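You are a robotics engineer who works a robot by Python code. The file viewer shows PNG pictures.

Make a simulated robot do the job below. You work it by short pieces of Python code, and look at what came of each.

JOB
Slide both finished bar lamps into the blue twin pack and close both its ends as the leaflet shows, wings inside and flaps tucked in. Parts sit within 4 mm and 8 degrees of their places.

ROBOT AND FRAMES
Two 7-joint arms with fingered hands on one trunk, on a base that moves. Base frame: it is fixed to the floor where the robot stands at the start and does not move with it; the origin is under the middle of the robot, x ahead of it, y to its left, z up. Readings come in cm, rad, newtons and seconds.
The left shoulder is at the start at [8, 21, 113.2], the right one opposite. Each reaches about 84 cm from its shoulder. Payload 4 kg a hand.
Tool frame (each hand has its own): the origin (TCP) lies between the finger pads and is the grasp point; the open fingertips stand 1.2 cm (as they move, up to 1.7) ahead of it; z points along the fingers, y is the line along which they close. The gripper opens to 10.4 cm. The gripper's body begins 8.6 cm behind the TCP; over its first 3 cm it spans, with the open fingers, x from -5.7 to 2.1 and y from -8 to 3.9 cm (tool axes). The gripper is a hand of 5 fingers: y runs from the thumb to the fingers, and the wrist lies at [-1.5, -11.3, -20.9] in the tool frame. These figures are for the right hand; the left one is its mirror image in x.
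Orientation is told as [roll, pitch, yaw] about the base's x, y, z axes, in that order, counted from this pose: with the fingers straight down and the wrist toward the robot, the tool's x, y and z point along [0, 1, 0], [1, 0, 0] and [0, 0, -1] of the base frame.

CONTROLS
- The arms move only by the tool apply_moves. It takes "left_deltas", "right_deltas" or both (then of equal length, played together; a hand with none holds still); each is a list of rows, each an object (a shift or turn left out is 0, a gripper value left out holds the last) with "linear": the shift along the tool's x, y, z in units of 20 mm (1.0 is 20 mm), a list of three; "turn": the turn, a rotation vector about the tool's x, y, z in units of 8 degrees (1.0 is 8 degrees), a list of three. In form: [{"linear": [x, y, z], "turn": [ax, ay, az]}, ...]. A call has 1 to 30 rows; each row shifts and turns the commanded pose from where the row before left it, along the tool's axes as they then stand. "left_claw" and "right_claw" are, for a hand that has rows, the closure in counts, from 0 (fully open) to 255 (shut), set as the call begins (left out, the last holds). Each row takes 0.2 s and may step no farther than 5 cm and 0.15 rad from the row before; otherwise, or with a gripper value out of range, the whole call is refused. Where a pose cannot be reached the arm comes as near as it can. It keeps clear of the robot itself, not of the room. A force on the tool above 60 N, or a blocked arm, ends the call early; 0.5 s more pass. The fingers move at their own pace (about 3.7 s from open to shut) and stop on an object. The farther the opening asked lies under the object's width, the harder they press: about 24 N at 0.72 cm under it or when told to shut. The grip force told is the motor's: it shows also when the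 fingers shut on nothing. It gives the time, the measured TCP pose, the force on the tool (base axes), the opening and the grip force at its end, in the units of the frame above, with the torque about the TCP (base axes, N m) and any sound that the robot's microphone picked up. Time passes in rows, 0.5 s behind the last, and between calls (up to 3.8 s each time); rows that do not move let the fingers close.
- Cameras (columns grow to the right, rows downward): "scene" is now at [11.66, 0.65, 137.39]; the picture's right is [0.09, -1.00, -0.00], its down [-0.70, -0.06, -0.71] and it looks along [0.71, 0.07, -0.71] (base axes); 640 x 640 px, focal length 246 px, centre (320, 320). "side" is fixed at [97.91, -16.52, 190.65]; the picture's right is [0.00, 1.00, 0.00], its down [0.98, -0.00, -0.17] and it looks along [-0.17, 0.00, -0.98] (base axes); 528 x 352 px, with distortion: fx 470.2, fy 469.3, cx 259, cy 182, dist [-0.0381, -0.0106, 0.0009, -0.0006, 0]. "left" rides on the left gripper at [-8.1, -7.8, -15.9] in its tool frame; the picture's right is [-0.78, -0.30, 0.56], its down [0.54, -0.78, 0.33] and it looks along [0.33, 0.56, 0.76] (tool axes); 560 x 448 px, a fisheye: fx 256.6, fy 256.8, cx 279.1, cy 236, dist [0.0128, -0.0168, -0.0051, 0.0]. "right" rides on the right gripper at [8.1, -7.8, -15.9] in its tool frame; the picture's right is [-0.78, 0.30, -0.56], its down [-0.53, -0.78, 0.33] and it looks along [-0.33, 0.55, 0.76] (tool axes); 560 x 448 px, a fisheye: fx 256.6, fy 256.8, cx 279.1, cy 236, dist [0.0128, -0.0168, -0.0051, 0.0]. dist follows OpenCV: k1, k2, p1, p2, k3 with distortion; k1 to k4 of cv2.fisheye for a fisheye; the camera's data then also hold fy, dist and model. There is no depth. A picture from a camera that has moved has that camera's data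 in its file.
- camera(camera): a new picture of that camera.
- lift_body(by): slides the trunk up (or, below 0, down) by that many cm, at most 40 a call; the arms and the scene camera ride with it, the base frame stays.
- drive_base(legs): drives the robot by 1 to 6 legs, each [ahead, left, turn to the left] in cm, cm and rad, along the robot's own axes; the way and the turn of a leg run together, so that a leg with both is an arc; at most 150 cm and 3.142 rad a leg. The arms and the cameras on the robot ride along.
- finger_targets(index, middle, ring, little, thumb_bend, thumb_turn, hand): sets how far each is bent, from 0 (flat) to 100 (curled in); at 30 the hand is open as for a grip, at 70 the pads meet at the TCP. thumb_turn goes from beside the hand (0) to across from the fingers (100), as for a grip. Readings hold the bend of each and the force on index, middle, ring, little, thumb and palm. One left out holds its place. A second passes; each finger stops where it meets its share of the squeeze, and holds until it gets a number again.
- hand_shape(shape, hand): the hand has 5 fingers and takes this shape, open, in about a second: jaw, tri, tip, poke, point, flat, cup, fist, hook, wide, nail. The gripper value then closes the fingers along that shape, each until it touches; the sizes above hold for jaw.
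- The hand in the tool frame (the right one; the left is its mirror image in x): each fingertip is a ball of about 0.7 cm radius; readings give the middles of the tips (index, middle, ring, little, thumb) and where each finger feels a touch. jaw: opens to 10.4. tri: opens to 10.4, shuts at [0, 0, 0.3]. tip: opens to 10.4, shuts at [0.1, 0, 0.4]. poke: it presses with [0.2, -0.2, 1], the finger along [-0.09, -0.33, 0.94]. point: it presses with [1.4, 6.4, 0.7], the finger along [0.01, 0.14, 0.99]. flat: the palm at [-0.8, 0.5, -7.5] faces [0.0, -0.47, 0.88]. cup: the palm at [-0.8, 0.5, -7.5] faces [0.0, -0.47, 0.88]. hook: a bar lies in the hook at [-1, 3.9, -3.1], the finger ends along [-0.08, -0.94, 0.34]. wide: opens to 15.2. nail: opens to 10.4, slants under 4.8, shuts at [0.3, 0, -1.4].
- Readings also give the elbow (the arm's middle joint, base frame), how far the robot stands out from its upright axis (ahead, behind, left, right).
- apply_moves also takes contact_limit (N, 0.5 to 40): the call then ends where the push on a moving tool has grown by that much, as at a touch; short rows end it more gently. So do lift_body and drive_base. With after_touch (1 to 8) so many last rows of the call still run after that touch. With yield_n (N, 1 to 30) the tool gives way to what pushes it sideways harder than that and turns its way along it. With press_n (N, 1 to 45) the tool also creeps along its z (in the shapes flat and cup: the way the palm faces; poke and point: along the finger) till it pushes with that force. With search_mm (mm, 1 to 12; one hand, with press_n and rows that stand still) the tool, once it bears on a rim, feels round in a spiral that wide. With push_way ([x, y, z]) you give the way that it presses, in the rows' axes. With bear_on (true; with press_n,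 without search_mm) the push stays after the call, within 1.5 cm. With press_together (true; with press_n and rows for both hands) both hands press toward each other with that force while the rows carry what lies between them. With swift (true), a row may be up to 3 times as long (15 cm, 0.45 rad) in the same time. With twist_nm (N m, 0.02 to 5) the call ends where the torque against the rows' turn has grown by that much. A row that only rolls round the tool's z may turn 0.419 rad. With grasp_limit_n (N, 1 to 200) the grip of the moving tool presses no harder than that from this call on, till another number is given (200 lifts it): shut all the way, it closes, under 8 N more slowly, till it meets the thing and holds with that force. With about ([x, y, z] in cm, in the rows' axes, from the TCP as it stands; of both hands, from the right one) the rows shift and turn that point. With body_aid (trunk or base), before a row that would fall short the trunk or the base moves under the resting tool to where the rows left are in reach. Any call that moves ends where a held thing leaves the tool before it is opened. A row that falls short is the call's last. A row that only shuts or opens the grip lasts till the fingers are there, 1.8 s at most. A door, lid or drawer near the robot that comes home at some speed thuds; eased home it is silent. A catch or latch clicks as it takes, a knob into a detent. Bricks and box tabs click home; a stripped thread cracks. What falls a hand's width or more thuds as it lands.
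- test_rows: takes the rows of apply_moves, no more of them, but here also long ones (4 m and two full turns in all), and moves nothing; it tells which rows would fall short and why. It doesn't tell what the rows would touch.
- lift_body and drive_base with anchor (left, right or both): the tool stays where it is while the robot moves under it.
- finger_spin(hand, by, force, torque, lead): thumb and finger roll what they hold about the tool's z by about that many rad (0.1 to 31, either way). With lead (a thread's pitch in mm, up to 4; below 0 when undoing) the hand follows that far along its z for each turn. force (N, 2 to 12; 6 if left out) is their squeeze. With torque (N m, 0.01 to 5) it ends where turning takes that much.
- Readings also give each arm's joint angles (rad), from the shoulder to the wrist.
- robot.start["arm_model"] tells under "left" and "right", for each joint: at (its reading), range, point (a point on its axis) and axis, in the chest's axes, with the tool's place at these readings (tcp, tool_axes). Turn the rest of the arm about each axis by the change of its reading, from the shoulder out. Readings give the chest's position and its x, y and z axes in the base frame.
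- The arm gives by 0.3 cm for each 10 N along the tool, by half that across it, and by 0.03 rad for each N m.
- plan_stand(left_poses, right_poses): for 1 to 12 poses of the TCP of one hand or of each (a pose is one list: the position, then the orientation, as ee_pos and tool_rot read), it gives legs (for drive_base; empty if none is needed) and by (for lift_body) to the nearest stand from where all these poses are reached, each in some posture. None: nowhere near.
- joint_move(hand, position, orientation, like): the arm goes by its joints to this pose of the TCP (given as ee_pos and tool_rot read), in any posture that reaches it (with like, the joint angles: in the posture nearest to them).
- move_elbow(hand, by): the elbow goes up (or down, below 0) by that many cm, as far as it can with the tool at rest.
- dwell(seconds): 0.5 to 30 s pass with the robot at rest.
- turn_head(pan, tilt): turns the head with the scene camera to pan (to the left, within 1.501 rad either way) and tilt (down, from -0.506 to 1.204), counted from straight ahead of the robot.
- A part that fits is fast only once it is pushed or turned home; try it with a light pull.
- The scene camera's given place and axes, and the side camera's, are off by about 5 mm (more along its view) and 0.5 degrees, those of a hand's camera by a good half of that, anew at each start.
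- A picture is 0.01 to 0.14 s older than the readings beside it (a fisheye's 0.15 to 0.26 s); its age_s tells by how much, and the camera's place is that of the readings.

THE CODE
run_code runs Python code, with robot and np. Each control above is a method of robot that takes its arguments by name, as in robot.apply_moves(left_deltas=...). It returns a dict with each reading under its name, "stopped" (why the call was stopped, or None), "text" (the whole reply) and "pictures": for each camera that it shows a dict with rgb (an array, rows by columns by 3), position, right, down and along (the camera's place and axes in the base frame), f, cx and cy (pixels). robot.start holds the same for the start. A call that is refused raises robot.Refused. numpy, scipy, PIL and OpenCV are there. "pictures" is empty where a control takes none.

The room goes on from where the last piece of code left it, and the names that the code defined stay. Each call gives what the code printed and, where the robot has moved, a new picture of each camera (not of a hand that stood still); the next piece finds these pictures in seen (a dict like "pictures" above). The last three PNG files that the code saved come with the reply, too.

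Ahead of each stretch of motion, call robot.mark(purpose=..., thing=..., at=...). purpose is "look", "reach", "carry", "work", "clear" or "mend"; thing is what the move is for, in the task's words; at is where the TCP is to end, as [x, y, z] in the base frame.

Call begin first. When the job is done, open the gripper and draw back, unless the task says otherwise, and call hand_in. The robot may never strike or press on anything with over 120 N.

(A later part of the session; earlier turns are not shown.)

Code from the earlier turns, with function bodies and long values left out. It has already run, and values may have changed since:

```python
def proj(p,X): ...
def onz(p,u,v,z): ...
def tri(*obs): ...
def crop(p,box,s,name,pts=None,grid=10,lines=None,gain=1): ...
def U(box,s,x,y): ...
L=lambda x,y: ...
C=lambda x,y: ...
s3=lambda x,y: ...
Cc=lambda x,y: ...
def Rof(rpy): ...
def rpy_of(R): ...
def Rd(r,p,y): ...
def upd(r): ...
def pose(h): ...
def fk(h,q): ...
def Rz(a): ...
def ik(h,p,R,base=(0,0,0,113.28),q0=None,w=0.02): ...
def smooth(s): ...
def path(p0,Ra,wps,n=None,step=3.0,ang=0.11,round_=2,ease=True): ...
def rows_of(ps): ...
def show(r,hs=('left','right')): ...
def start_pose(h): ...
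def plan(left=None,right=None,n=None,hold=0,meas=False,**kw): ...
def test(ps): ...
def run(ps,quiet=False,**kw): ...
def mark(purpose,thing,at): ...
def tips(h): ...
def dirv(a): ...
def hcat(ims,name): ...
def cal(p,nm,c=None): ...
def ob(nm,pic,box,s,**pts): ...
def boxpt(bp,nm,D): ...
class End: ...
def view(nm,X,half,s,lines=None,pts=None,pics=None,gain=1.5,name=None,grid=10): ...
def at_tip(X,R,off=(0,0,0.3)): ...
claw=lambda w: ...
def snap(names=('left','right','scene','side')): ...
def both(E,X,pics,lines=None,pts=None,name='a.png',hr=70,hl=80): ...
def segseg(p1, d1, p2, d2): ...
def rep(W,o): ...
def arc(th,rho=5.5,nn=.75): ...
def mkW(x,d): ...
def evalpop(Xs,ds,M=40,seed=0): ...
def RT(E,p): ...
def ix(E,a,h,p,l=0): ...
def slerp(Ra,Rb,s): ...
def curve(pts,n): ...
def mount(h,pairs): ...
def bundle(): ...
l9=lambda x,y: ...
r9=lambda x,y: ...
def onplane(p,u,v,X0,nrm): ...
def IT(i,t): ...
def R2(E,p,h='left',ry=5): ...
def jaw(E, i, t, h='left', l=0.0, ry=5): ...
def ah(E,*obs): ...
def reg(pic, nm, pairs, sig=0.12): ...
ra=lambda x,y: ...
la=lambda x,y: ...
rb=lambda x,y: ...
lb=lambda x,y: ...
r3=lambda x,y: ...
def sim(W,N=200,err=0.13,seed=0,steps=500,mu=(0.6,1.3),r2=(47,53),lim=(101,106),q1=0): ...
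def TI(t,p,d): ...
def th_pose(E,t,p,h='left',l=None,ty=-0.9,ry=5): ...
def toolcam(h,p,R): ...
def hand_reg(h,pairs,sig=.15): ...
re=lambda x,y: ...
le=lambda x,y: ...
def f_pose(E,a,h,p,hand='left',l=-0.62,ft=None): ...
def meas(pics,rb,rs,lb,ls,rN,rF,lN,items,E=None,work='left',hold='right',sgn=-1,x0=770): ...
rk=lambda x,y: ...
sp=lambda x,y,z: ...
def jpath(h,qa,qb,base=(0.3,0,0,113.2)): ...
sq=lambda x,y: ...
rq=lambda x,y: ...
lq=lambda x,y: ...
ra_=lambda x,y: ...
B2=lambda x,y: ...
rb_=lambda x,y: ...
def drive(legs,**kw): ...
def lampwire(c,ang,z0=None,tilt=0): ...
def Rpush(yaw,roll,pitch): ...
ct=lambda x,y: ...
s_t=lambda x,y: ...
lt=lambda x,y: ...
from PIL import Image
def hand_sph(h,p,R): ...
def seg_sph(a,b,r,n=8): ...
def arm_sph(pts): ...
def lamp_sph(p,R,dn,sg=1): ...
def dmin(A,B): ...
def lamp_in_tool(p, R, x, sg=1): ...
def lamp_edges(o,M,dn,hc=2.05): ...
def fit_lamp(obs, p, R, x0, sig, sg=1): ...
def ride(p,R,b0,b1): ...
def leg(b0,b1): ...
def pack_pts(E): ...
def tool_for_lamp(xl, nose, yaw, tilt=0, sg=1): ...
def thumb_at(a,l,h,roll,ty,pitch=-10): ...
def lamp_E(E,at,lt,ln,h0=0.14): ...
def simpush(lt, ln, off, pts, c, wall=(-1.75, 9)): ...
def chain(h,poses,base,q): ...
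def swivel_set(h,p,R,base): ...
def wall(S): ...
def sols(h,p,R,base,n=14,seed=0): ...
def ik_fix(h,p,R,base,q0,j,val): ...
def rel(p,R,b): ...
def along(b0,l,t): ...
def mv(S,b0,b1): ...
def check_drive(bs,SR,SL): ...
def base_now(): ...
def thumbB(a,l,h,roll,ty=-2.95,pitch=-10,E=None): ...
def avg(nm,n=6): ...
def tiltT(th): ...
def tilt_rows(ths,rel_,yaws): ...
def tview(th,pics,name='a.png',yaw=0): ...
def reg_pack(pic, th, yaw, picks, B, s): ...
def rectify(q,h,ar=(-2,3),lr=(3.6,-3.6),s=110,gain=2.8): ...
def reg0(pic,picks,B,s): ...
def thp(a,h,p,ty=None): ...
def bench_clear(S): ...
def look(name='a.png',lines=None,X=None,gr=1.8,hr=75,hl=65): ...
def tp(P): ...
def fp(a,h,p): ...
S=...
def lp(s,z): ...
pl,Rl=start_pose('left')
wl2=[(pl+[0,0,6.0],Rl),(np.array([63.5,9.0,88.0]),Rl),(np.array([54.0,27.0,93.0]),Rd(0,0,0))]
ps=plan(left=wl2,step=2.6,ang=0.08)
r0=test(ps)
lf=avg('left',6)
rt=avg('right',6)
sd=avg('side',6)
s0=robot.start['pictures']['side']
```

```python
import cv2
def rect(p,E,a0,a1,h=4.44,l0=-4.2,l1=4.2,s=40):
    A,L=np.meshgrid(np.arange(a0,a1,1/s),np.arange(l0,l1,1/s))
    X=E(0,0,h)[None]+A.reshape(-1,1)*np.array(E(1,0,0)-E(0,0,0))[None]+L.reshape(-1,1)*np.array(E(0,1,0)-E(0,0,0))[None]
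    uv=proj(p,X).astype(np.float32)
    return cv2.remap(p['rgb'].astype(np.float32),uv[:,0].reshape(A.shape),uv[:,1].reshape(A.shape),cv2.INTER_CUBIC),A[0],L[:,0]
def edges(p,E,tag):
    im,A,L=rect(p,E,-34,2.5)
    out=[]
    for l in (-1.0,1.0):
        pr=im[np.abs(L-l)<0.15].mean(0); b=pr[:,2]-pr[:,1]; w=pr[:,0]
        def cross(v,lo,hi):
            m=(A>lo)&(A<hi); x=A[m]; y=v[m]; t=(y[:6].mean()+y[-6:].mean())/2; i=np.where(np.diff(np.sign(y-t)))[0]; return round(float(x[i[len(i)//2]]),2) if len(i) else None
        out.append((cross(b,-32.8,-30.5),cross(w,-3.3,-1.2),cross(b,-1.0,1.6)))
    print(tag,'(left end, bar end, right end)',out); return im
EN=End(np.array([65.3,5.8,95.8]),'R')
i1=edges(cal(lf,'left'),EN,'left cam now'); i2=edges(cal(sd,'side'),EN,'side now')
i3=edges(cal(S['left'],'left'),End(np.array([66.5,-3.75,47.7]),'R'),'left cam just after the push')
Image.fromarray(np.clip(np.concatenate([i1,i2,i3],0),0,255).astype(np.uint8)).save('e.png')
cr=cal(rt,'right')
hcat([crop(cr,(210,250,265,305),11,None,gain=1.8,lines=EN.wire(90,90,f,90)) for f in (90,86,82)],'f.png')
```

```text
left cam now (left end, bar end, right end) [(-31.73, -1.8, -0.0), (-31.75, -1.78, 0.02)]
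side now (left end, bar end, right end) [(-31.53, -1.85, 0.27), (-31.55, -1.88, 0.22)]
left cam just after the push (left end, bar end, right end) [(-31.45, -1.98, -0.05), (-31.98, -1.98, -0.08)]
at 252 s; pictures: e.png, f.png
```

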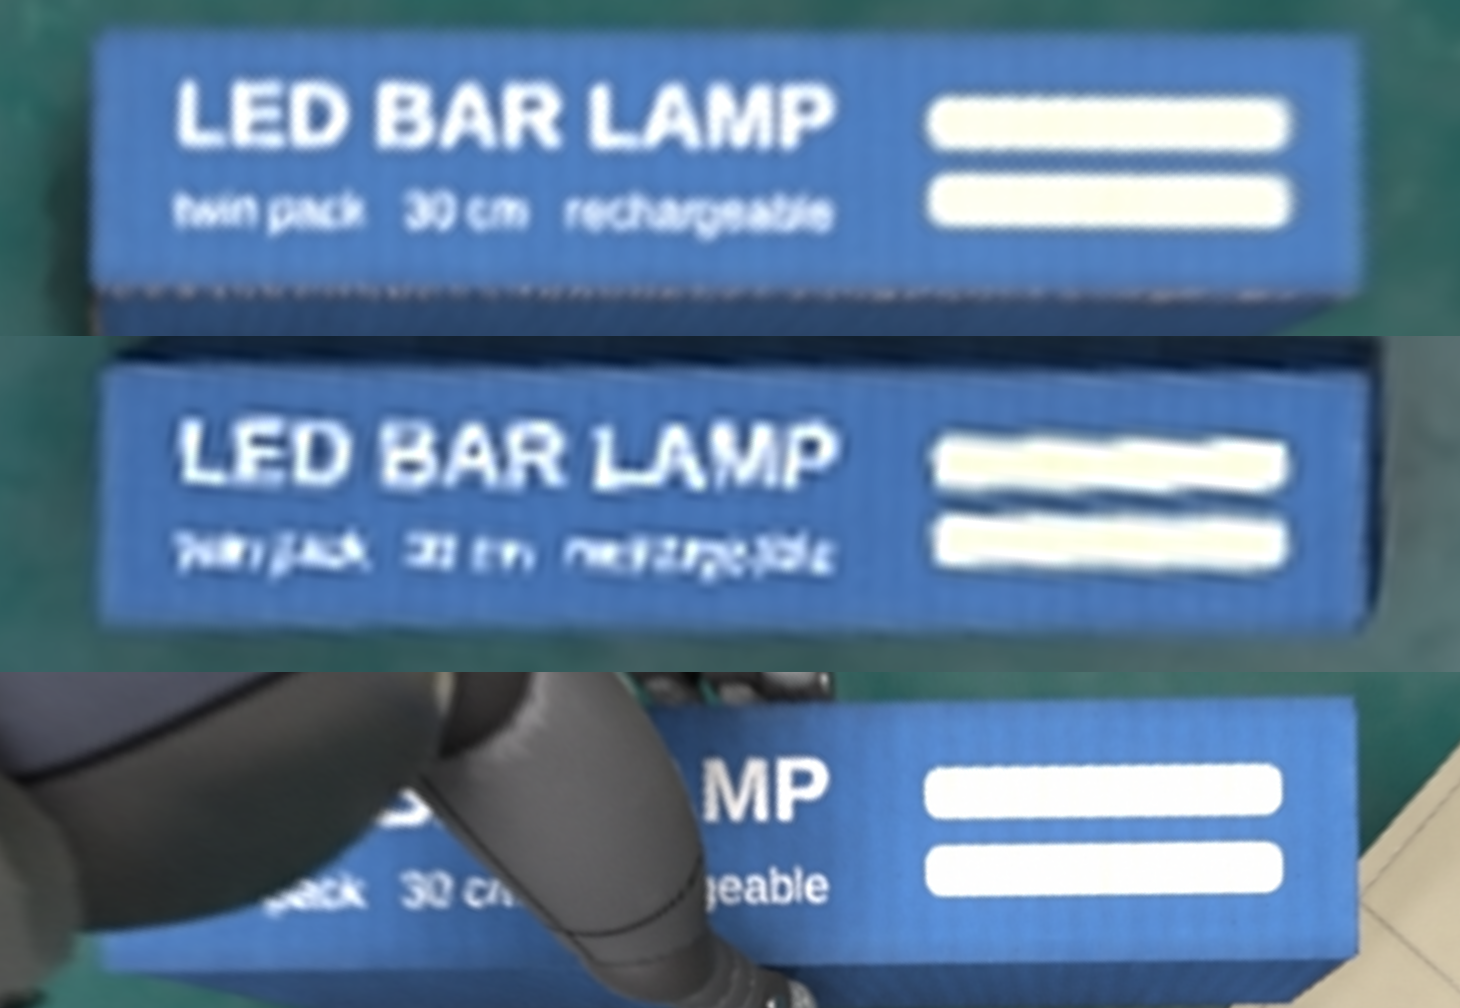

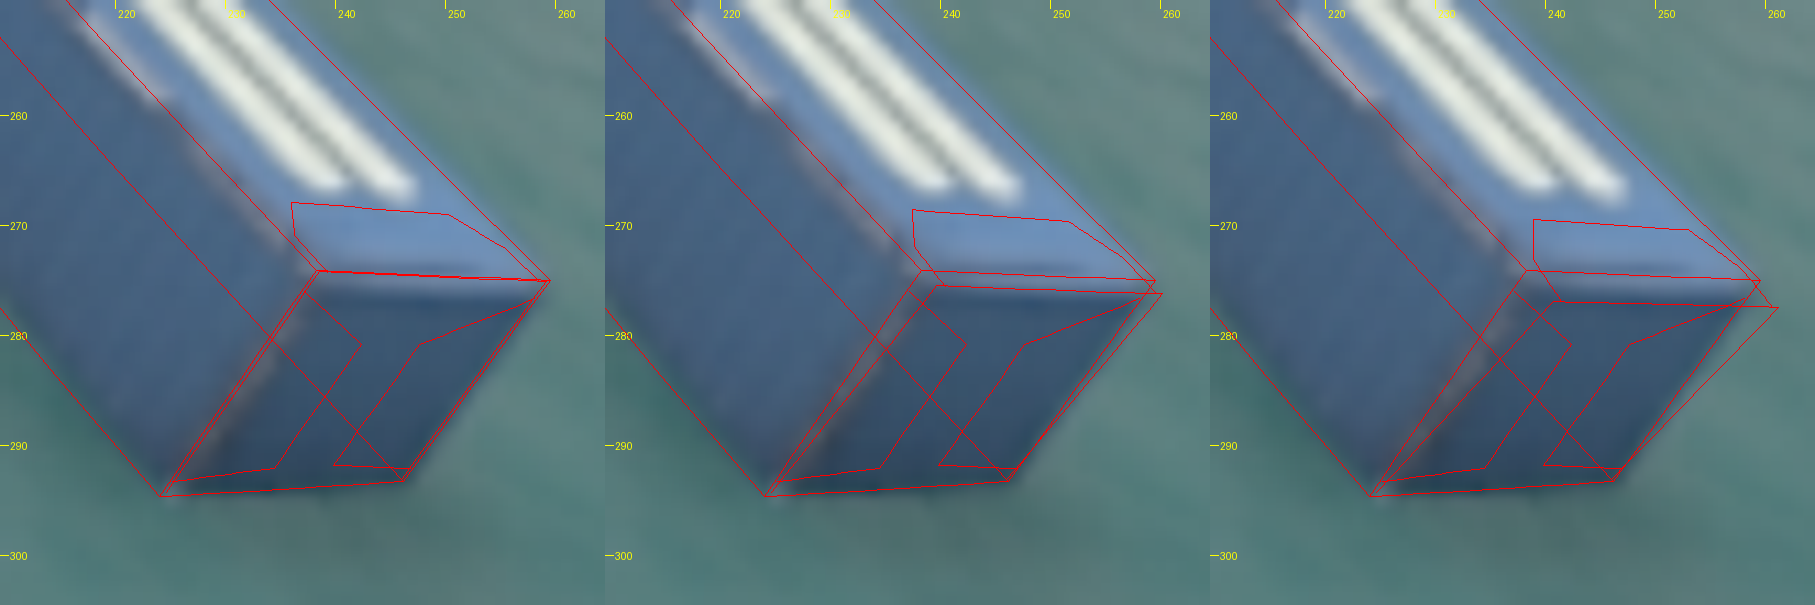

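Request:
hand_in()

```text
Handed in.
```

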